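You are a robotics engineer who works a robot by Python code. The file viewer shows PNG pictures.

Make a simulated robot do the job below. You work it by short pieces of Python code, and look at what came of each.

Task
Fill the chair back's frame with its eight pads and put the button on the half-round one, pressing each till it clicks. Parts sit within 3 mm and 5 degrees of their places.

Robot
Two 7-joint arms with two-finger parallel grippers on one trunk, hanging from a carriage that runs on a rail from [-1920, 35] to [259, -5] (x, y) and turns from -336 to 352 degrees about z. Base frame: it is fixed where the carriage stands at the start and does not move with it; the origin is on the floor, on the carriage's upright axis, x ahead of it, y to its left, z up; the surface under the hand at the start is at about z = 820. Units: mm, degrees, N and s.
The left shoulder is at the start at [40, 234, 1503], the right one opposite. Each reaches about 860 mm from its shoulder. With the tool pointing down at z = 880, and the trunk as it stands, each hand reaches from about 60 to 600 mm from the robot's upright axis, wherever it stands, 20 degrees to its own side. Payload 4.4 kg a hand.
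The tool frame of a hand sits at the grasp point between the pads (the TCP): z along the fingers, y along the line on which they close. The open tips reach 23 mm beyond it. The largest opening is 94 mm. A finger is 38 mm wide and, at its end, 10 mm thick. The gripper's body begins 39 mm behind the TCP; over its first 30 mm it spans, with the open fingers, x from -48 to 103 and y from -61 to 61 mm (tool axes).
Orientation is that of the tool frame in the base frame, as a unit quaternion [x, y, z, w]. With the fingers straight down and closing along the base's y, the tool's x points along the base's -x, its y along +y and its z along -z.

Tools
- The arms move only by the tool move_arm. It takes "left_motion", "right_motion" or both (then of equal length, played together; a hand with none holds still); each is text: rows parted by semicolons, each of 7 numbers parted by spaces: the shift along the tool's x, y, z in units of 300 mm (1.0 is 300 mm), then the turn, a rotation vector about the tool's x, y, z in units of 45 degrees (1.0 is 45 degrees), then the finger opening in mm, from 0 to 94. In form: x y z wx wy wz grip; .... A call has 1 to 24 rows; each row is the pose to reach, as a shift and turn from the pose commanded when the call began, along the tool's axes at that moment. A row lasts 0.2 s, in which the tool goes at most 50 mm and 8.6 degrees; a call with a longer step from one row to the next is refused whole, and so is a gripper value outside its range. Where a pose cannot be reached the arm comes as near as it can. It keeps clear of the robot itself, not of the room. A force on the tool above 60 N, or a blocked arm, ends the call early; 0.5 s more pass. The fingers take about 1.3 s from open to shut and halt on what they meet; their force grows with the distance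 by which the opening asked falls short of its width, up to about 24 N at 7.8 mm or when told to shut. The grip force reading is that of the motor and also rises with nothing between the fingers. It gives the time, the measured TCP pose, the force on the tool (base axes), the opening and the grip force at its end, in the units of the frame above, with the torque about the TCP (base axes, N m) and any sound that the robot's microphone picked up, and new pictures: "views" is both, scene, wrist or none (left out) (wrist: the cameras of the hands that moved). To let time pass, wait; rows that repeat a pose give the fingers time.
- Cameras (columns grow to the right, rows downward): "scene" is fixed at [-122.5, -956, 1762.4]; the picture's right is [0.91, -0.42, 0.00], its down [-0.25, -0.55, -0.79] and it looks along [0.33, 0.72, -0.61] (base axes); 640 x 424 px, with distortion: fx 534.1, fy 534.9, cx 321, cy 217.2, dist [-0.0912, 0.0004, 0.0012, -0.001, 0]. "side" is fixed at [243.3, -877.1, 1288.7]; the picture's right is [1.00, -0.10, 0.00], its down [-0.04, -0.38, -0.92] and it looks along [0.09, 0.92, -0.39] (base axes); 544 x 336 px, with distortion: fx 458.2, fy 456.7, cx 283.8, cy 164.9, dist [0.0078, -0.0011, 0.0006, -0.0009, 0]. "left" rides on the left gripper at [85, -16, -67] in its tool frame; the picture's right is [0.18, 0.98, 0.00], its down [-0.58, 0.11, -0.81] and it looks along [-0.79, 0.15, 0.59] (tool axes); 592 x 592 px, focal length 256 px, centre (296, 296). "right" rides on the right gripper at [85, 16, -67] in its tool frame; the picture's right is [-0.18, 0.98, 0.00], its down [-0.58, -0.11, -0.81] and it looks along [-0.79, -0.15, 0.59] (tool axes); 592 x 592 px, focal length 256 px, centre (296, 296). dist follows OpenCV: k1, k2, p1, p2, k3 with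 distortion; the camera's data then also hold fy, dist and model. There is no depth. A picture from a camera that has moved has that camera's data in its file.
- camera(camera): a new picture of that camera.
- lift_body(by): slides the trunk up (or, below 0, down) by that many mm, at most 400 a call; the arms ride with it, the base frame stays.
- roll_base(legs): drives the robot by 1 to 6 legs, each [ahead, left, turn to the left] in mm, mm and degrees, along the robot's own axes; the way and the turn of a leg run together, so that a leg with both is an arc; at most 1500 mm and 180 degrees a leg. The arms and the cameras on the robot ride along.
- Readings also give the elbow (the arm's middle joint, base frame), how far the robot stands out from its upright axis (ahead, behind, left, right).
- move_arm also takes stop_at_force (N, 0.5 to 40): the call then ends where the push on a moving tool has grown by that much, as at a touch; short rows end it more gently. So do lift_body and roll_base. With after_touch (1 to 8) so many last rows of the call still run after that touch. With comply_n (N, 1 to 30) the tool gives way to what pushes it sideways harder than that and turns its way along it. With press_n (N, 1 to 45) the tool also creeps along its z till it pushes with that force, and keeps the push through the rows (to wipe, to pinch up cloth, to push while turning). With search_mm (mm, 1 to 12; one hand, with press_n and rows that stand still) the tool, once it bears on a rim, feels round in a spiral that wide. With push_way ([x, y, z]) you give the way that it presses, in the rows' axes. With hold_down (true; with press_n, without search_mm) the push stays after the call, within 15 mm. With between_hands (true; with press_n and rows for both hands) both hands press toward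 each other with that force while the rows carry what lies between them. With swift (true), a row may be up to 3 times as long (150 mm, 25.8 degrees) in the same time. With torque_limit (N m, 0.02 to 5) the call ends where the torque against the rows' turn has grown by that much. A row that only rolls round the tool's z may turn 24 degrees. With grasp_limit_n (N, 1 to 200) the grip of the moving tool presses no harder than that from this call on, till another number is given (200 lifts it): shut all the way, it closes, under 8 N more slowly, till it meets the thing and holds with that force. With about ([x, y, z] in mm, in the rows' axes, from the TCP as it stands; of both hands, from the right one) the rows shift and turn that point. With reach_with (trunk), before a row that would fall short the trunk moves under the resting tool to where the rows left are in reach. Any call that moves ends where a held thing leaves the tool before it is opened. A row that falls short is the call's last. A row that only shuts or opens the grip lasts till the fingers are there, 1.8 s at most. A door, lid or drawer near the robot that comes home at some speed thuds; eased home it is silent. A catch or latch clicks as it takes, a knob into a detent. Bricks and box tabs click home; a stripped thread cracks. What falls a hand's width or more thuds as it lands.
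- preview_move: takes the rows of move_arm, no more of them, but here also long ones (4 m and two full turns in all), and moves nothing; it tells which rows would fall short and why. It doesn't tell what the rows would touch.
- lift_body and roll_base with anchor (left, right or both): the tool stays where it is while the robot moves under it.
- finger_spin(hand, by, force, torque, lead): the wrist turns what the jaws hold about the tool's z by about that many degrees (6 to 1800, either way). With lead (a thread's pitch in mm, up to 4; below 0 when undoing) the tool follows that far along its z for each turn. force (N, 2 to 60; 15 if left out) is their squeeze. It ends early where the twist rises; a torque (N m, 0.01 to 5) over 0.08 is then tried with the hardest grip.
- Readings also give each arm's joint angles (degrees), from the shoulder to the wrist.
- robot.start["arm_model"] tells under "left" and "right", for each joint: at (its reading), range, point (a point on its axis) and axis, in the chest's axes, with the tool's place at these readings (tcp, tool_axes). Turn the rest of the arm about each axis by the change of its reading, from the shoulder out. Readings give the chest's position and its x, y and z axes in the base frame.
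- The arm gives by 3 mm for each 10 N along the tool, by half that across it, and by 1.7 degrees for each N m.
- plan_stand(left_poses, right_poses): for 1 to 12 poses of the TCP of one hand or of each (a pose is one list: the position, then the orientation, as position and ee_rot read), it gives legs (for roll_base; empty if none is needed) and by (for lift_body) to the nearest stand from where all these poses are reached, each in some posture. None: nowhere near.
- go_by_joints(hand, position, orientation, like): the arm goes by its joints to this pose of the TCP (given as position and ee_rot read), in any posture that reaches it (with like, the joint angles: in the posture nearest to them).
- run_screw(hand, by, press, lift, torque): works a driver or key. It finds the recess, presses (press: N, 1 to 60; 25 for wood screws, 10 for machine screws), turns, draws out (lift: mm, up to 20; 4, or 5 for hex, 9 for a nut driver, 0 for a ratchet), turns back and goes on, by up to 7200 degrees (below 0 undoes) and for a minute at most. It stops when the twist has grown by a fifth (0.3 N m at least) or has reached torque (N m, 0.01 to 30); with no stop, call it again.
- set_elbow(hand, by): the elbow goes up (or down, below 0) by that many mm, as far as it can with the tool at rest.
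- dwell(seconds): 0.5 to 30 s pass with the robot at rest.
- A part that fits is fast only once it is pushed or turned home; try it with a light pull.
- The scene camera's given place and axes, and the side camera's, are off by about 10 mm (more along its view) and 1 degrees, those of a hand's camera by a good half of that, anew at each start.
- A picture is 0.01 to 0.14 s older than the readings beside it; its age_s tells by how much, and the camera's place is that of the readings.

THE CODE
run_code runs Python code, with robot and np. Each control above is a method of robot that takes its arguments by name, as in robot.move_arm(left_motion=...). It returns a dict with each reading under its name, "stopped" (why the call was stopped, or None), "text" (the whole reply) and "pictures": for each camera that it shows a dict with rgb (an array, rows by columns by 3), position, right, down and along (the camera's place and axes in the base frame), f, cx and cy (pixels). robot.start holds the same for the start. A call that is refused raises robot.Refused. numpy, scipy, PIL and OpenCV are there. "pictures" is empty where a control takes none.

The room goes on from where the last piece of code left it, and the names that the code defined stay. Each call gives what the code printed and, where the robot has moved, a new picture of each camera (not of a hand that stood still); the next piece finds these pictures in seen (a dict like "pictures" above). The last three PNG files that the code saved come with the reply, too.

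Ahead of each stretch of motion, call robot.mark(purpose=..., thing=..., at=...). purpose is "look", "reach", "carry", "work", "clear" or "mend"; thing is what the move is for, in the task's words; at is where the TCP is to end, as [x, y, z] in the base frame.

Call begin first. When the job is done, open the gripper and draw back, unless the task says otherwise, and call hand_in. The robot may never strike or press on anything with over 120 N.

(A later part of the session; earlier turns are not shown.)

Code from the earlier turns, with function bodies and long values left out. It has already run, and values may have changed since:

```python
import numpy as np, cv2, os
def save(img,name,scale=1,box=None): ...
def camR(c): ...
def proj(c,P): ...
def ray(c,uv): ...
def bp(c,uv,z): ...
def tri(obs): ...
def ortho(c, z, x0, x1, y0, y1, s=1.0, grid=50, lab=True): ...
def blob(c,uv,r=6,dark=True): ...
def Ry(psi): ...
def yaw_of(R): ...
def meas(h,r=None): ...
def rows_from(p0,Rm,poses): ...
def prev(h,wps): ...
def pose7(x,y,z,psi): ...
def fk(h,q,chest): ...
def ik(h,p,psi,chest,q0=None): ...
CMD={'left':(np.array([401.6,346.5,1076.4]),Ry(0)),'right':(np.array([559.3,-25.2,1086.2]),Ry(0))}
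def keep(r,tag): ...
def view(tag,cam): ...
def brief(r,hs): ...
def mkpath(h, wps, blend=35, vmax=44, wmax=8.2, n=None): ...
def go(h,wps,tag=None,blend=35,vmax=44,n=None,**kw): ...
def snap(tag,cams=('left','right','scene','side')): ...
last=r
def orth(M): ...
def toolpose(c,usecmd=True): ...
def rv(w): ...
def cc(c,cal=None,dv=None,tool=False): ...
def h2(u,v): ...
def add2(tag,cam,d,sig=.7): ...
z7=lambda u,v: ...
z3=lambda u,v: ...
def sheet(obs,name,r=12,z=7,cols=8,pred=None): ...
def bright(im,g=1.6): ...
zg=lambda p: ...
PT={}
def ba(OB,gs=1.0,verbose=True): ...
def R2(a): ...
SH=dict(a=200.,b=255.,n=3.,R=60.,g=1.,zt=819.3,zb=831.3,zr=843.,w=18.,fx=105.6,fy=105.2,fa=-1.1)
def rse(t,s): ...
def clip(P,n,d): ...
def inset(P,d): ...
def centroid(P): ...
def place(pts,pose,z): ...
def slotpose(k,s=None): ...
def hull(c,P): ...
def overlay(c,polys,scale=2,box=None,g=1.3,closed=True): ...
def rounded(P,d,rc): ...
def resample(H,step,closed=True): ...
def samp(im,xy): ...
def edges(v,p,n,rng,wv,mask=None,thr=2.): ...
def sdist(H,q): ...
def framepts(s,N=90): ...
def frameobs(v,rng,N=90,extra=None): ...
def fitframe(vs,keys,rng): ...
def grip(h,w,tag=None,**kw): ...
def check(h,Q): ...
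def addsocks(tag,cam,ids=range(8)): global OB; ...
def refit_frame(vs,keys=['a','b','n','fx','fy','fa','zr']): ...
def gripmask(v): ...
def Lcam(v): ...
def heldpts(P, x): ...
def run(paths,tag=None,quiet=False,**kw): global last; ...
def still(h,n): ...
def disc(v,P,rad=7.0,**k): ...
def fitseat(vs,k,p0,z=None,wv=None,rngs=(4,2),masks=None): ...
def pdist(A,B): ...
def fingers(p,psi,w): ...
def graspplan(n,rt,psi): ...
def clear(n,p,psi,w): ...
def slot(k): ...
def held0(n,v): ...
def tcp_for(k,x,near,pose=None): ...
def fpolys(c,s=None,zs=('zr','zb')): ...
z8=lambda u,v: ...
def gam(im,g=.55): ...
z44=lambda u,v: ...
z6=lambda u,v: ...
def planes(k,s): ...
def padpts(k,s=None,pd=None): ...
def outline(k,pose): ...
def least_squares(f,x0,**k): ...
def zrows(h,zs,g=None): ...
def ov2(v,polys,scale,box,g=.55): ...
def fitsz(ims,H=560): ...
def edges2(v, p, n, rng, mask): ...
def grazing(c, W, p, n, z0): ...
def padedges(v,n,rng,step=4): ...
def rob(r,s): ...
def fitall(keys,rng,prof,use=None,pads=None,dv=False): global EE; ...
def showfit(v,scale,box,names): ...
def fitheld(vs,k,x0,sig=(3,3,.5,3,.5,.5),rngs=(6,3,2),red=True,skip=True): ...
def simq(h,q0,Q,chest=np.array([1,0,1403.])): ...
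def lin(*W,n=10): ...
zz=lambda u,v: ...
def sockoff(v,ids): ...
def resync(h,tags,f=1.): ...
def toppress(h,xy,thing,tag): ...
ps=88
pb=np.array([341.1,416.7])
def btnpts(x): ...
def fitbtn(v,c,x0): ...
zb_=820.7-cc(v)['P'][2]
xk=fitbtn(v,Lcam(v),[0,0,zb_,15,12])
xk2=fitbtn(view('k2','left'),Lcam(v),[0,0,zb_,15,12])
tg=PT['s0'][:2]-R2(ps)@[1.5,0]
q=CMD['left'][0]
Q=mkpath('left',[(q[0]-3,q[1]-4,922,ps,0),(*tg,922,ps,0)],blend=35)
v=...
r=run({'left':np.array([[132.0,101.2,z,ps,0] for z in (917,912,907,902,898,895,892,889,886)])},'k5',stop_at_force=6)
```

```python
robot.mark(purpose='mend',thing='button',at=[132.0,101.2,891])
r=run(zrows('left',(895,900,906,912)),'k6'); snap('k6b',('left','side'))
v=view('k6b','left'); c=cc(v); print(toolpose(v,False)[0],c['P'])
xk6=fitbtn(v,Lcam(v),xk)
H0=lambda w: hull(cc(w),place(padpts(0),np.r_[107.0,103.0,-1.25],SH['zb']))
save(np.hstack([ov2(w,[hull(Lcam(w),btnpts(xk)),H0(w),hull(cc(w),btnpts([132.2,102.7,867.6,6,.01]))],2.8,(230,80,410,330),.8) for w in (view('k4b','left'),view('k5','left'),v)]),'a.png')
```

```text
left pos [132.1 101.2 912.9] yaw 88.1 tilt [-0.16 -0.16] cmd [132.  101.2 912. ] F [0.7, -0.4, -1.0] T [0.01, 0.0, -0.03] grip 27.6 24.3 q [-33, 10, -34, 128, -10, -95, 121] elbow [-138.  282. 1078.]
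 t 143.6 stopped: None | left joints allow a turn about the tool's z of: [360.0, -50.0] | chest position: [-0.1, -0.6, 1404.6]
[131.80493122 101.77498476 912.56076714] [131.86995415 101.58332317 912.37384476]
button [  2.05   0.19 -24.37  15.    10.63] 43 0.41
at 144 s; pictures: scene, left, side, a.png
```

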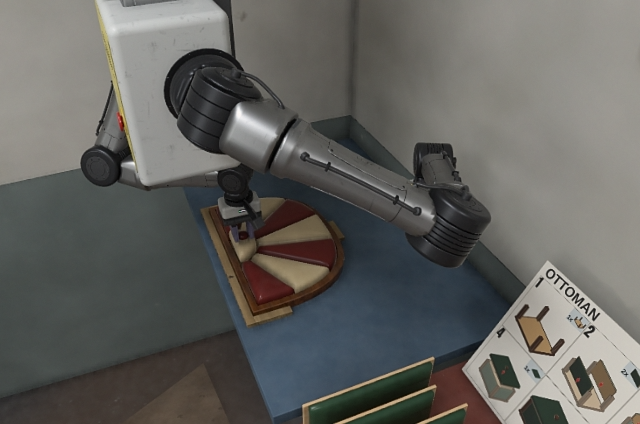

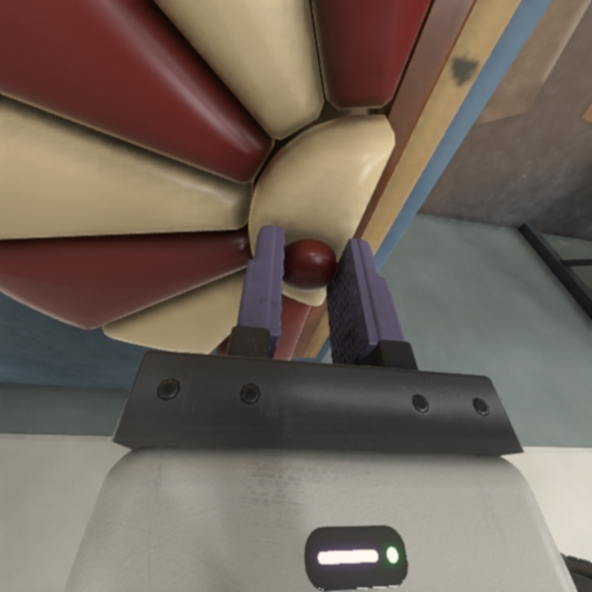

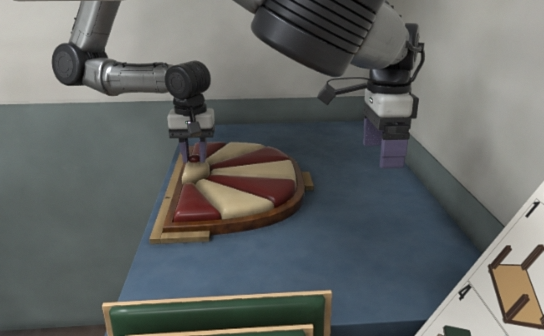

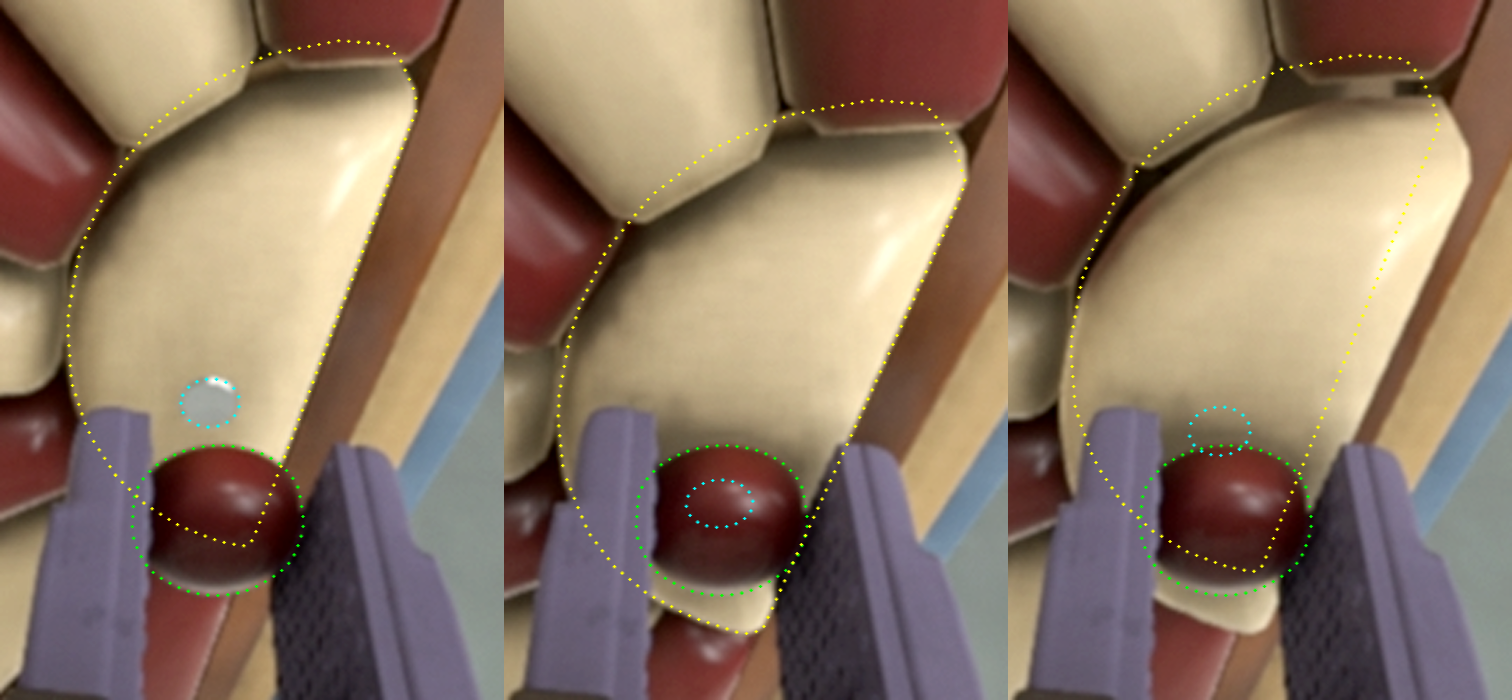

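```python
robot.mark(purpose='mend',thing='half-round pad with the button',at=[132.1,101.2,892])
r=run({'left':np.array([[132.1,101.2,z,ps,0] for z in (909,906,903,900,897,895)])},'k7',stop_at_force=7)
print(toolpose(view('k7','left'),False)[0])
if not r['stopped']:
    r=run(zrows('left',(893.5,892,890.5,889,888)),'k8')
```

```text
left pos [133.1 101.4 895.8] yaw 88.1 tilt [-0.24 -0.08] cmd [132.1 101.2 895. ] F [-1.2, 1.7, -0.7] T [0.02, 0.06, 0.0] grip 27.6 23.9 q [-32, 10, -33, 125, -10, -92, 121] elbow [-139.  283. 1077.]
 t 145.0 stopped: None | left joints allow a turn about the tool's z of: [360.0, -50.0] | chest position: [-0.2, -0.4, 1404.6]
[132.47760379 101.26859644 895.7233521 ]
left pos [132.3 100.8 893.3] yaw 88.2 tilt [-0.16 -0.16] cmd [132.1 101.2 888. ] F [-1.5, 1.0, 9.2] T [0.1, 0.03, 0.02] grip 27.6 24.0 q [-33, 10, -33, 124, -10, -91, 121] elbow [-138.  281. 1076.]
 t 146.1 stopped: None | left joints allow a turn about the tool's z of: [360.0, -50.0] | chest position: [-0.3, -0.4, 1404.8]
at 146 s; pictures: scene, left, side
```

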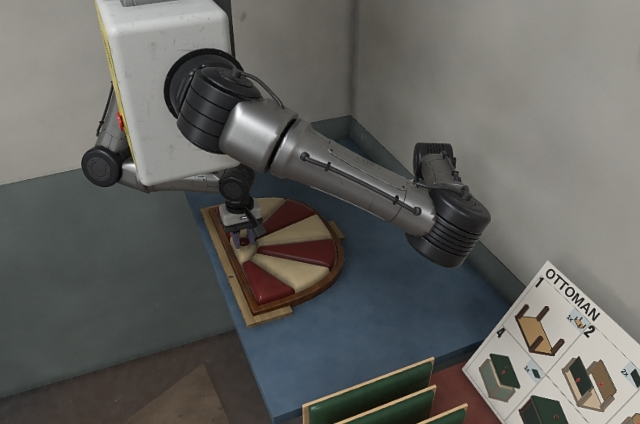

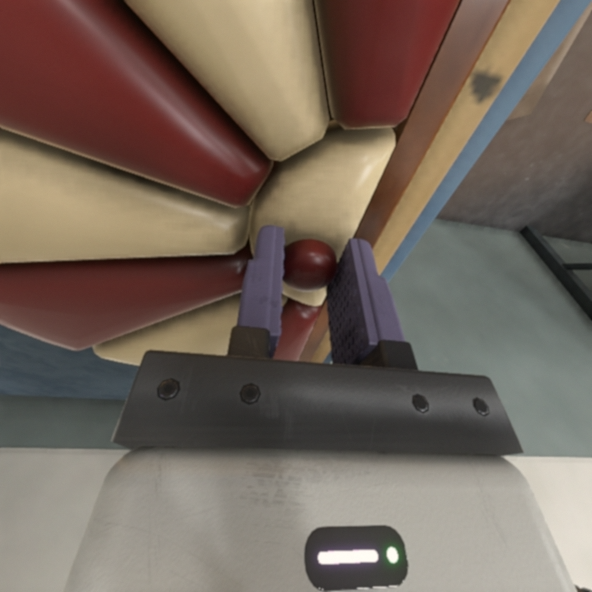

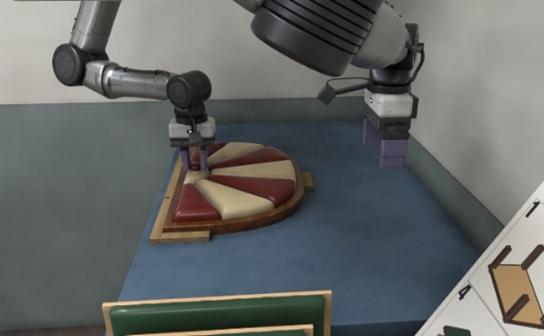

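```python
r=run(zrows('left',(886,884.3,884.3)),'k9')
```

```text
left pos [132.6 101.6 892.5] yaw 88.2 tilt [-0.25 -0.24] cmd [132.1 101.2 884.3] F [-4.9, 2.0, 20.1] T [0.1, 0.11, -0.01] grip 27.6 24.1 q [-33, 10, -33, 124, -10, -91, 121] elbow [-138.  281. 1076.]
 t 146.8 stopped: None | left joints allow a turn about the tool's z of: [360.0, -50.0] | chest position: [-0.4, -0.1, 1404.9] | heard: snap
at 147 s; pictures: scene, side
```

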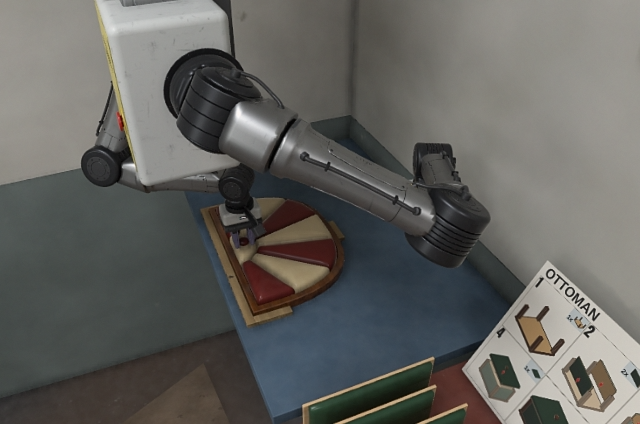

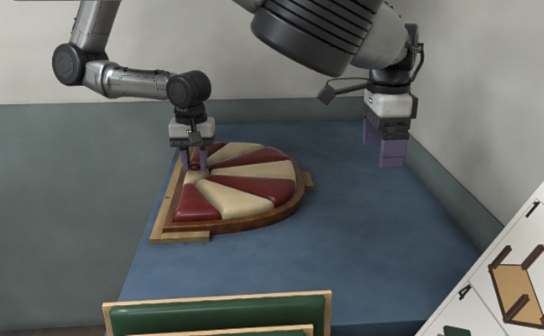

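```python
robot.mark(purpose='work',thing='button',at=[132.1,101.2,892.5])
r=run(zrows('left',(887.5,889.5,890.5,890.5,890.5))); F=r.get('left_mean force',r['left_wrist_force']); print(F)
dz=float(np.clip((F[2]+2.4)/2.95,0,2)); z=890.5+dz
r=run(zrows('left',(890.5+dz/2,z,z,z)),'k10'); print(dz,r.get('left_mean force'))
```

```text
left pos [132.5 101.6 892.6] yaw 88.2 tilt [-0.25 -0.24] cmd [132.1 101.2 890.5] F [-2.4, 1.5, 2.3] T [0.0, 0.06, 0.02] grip 27.6 23.5 q [-32, 10, -33, 124, -9, -92, 121] elbow [-138.  288. 1079.]
 t 147.9 stopped: None | left joints allow a turn about the tool's z of: [360.0, -50.0] | chest position: [-0.3, -0.4, 1404.7]
[-2.37, 1.76, 3.13]
left pos [132.5 101.6 892.6] yaw 88.1 tilt [-0.25 -0.24] cmd [132.1 101.2 892.4] F [-2.0, 2.3, -4.5] T [-0.03, 0.04, 0.04] grip 27.6 24.2 q [-32, 10, -33, 124, -9, -92, 121] elbow [-138.  288. 1079.]
 t 148.8 stopped: None | left joints allow a turn about the tool's z of: [360.0, -50.0] | chest position: [-0.4, -0.5, 1404.7]
1.8745762711864404 [-2.0, 0.94, -3.67]
at 149 s; pictures: scene, side
```

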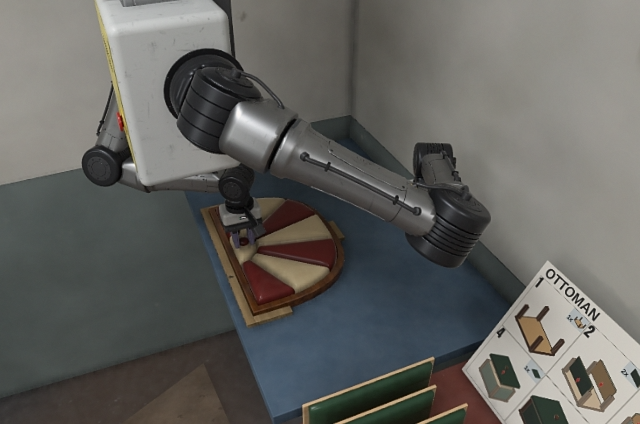

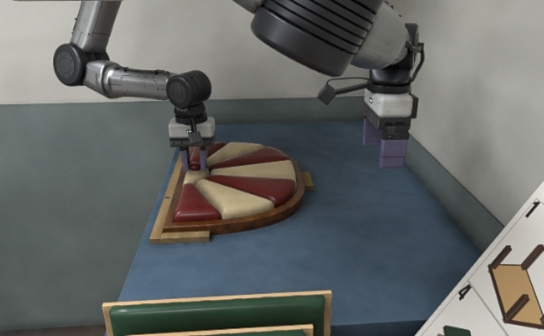

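```python
robot.mark(purpose='clear',thing='button',at=[420,340,1010])
r=run(zrows('left',(891.0,))); r=grip('left',48,'k11')
q=CMD['left'][0]
Q=mkpath('left',[(q[0]+2,q[1]+1,935,ps,56),(420,340,1010,ps,94)],blend=20)
o=simq('left',last['left_joint angles'],Q); print(o[-1].round(),o[:,8].max())
if o[:,8].max()<495 and check('left',Q): r=run({'left':Q},'end')
snap('endb',('scene','side'))
save(view('endb','scene')['rgb'],'a.png',7,(190,185,360,335))
save(view('endb','side')['rgb'],'b.png',7,(140,130,325,250))
save(view('k11','left')['rgb'],'c.png',2.2,(0,0,592,400))
```

```text
left pos [132.5 101.6 892.6] yaw 88.1 tilt [-0.25 -0.24] cmd [132.1 101.2 891. ] F [-2.2, 1.0, -0.3] T [-0.01, 0.05, 0.03] grip 27.6 24.2 q [-32, 10, -33, 124, -9, -92, 121] elbow [-138.  288. 1079.]
 t 149.2 stopped: None | left joints allow a turn about the tool's z of: [360.0, -50.0] | chest position: [-0.4, -0.4, 1404.8]
left pos [132.8 101.4 892.4] yaw 88.1 tilt [-0.08  0.08] cmd [132.1 101.2 891. ] F [0.1, 0.4, -0.2] T [0.02, 0.0, 0.01] grip 47.6 0.0 q [-32, 10, -34, 124, -10, -92, 121] elbow [-135.  280. 1079.]
 t 150.0 stopped: None | left joints allow a turn about the tool's z of: [360.0, -50.0] | chest position: [-0.1, -0.5, 1404.7]
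[   7.   23.   -2.  110.   26. -114.   98.  114.  381. 1065.] 381.13536683737743
preview: every row is in reach
left pos [ 418.8  342.4 1013.8] yaw 88.4 tilt [-0.25 -0.24] cmd [ 420.  340. 1010.] F [-0.3, 0.5, 0.1] T [-0.01, 0.0, 0.02] grip 91.7 0.1 q [9, 36, -13, 110, 39, -107, 111] elbow [ 118.  447. 1104.]
 t 152.7 stopped: None | left joints allow a turn about the tool's z of: [310.0, -70.0] | chest position: [-0.2, -0.6, 1404.3]
at 153 s; pictures: scene, left, side, a.png, b.png, c.png
```

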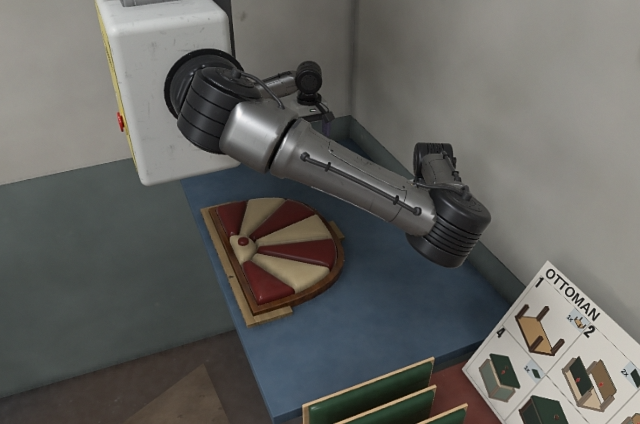

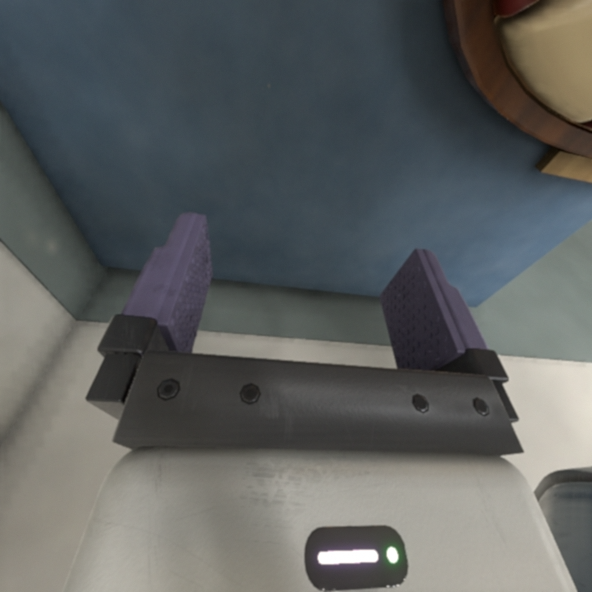

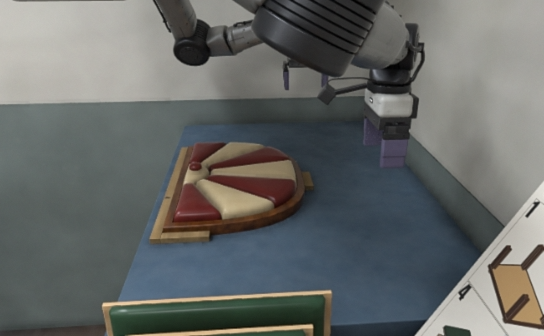

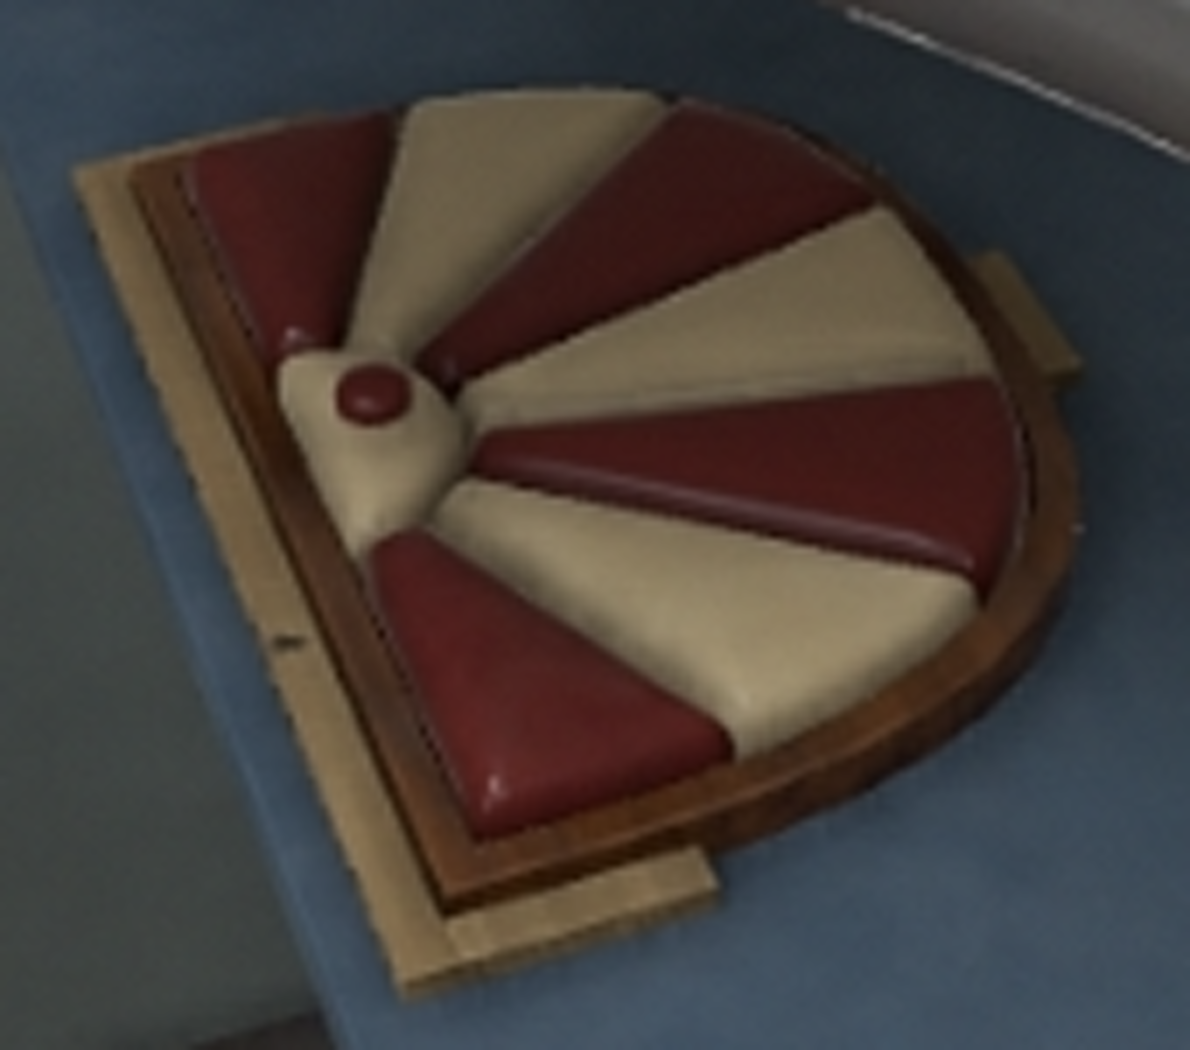

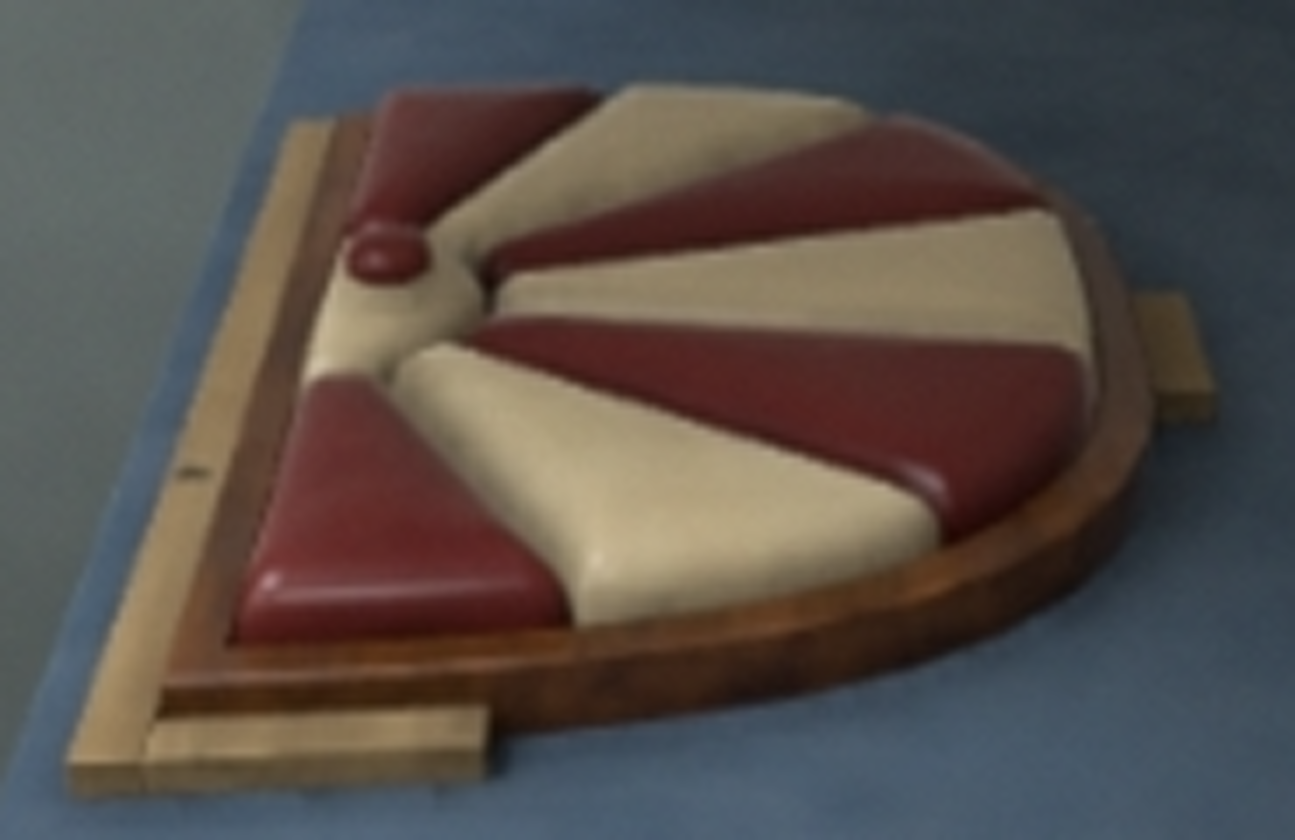

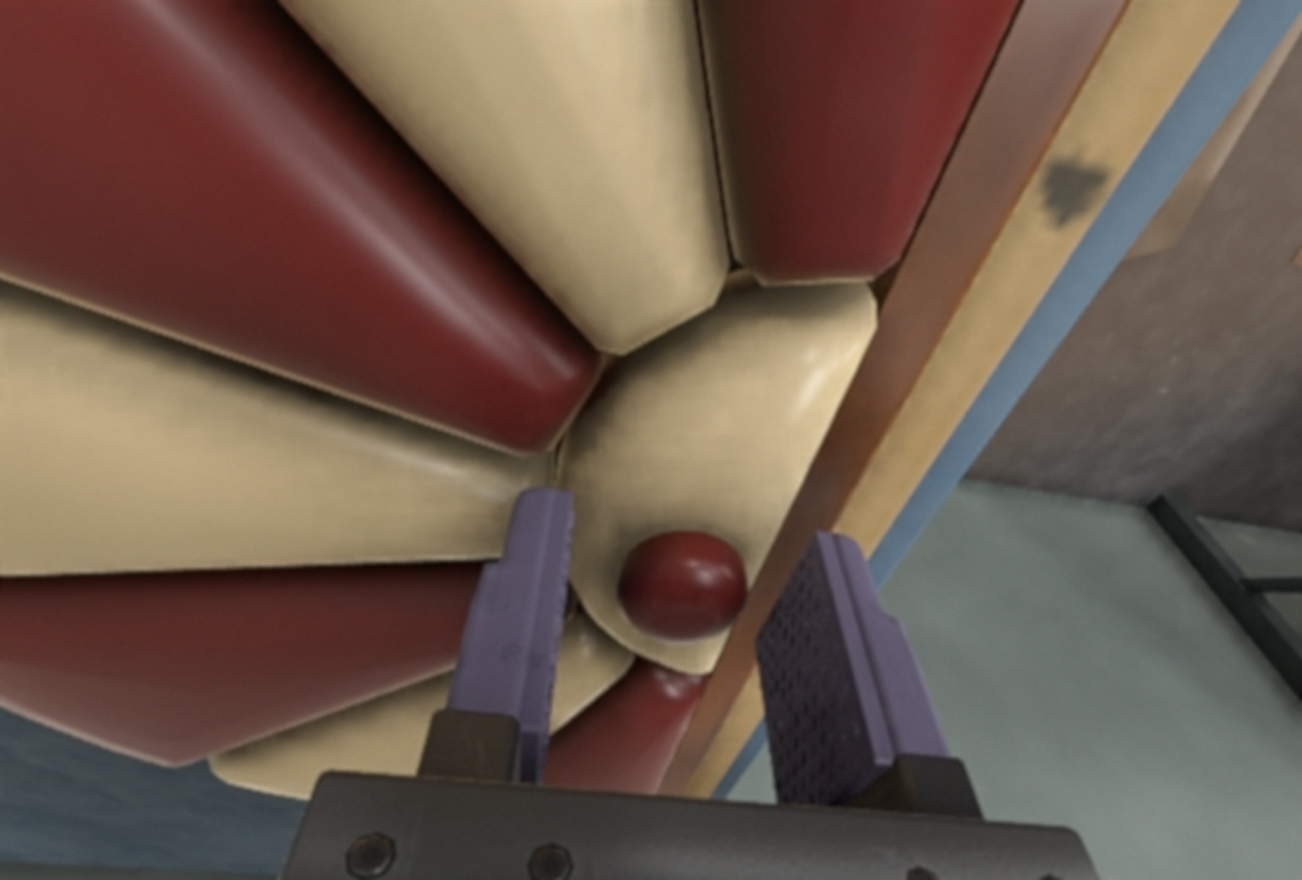

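```python
v=view('k11','left'); fitbtn(v,cc(v),[132.3,103,867.6,15,12]); print('socket was at (132.4,102.6)')
c=cc(view('endb','scene'))
def ring(k): P=inset(planes(k,SH),3); po=slot(k) if k else np.r_[107.2,103,-1.2]; return proj(c,place(np.c_[P,np.full(len(P),24.7)],po,SH['zb']))
save(overlay(c,[ring(k) for k in range(8)],7,(190,185,360,335),1.5),'a.png')
save(np.hstack([view('s','scene')['rgb'][180:,190:],view('endb','scene')['rgb'][180:,190:]]),'b.png',1.7)
```

```text
button [130.86 103.85 867.6   15.    10.34] 88 0.55
socket was at (132.4,102.6)
at 153 s; pictures: a.png, b.png
```

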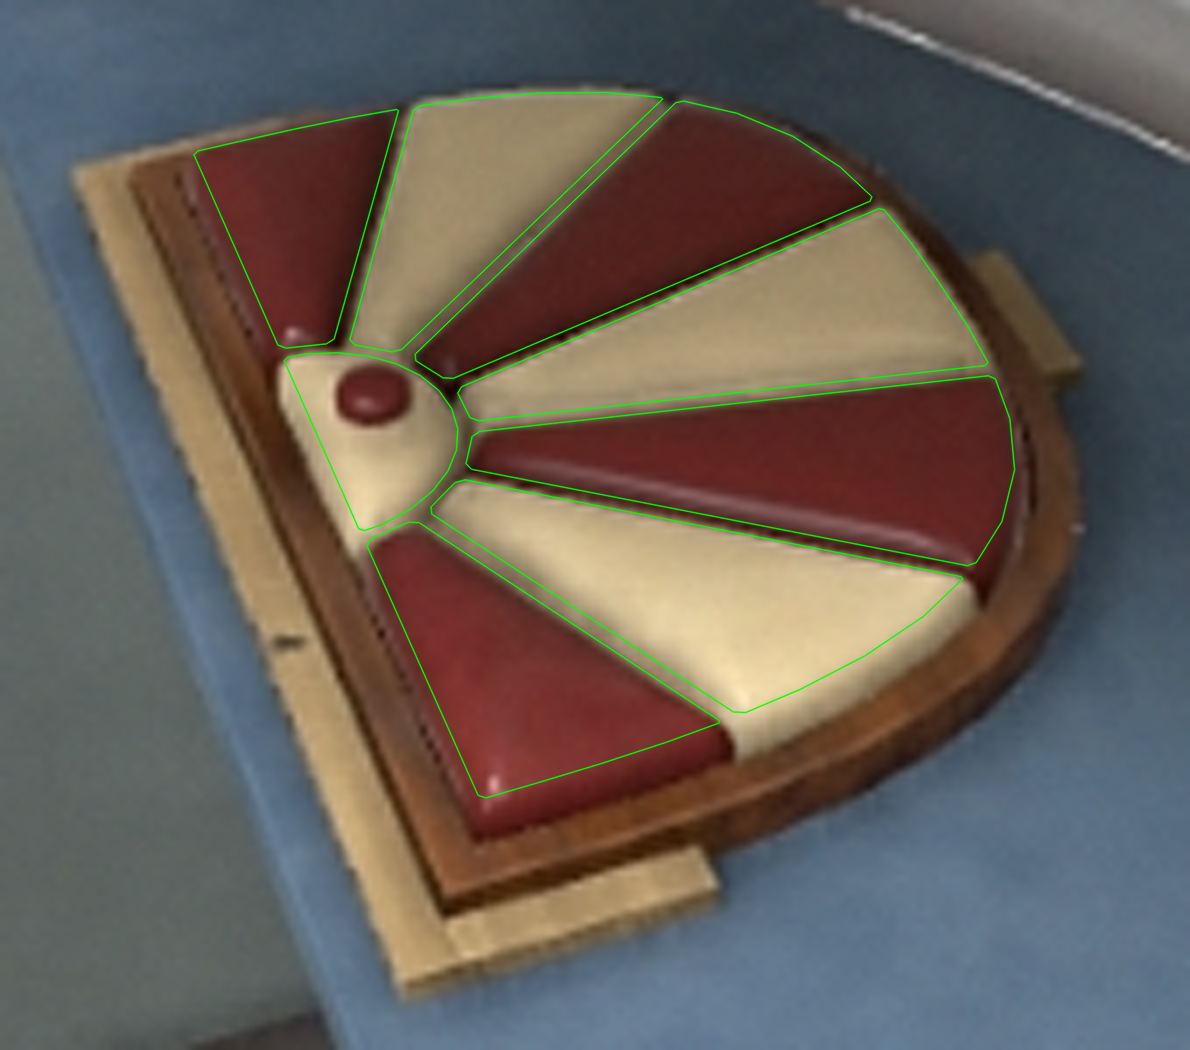

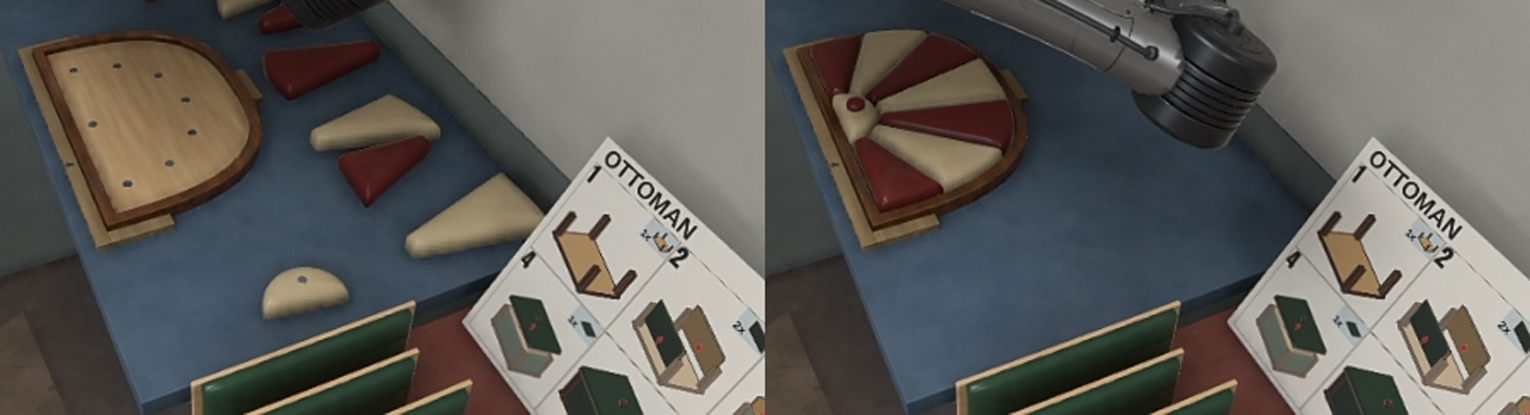

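```python
for k in ('scene','side'):
    v0=view('g7b',k); o=disc(v0,np.array([132,103,867.6]),6.0,rng=2); s=bp(cc(v0),o[0],867.6) if o else None
    v=view('endb',k); c=cc(v); x=np.array([132,103,867.3,15,11.5])
    for it in range(3):
        q_=edges(v,*resample(hull(c,btnpts(x)),1),1.5,[-.3,-.5,-.2],None,5)[0]
        x[:2]=least_squares(lambda y:sdist(hull(c,btnpts(np.r_[y[:2],x[2:]])),q_)-y[2],[*x[:2],0],loss='soft_l1').x[:2]
    print(k,'socket',s,'button',x[:2].round(1))
```

```text
scene socket [131.96738736 102.36956699 867.6       ] button [132.4 105.4]
side socket [133.167796   102.51400931 867.6       ] button [131.8 104.3]
at 153 s; pictures: none, as the robot has not moved
```

Request:
hand_in()

```text
Handed in.
```

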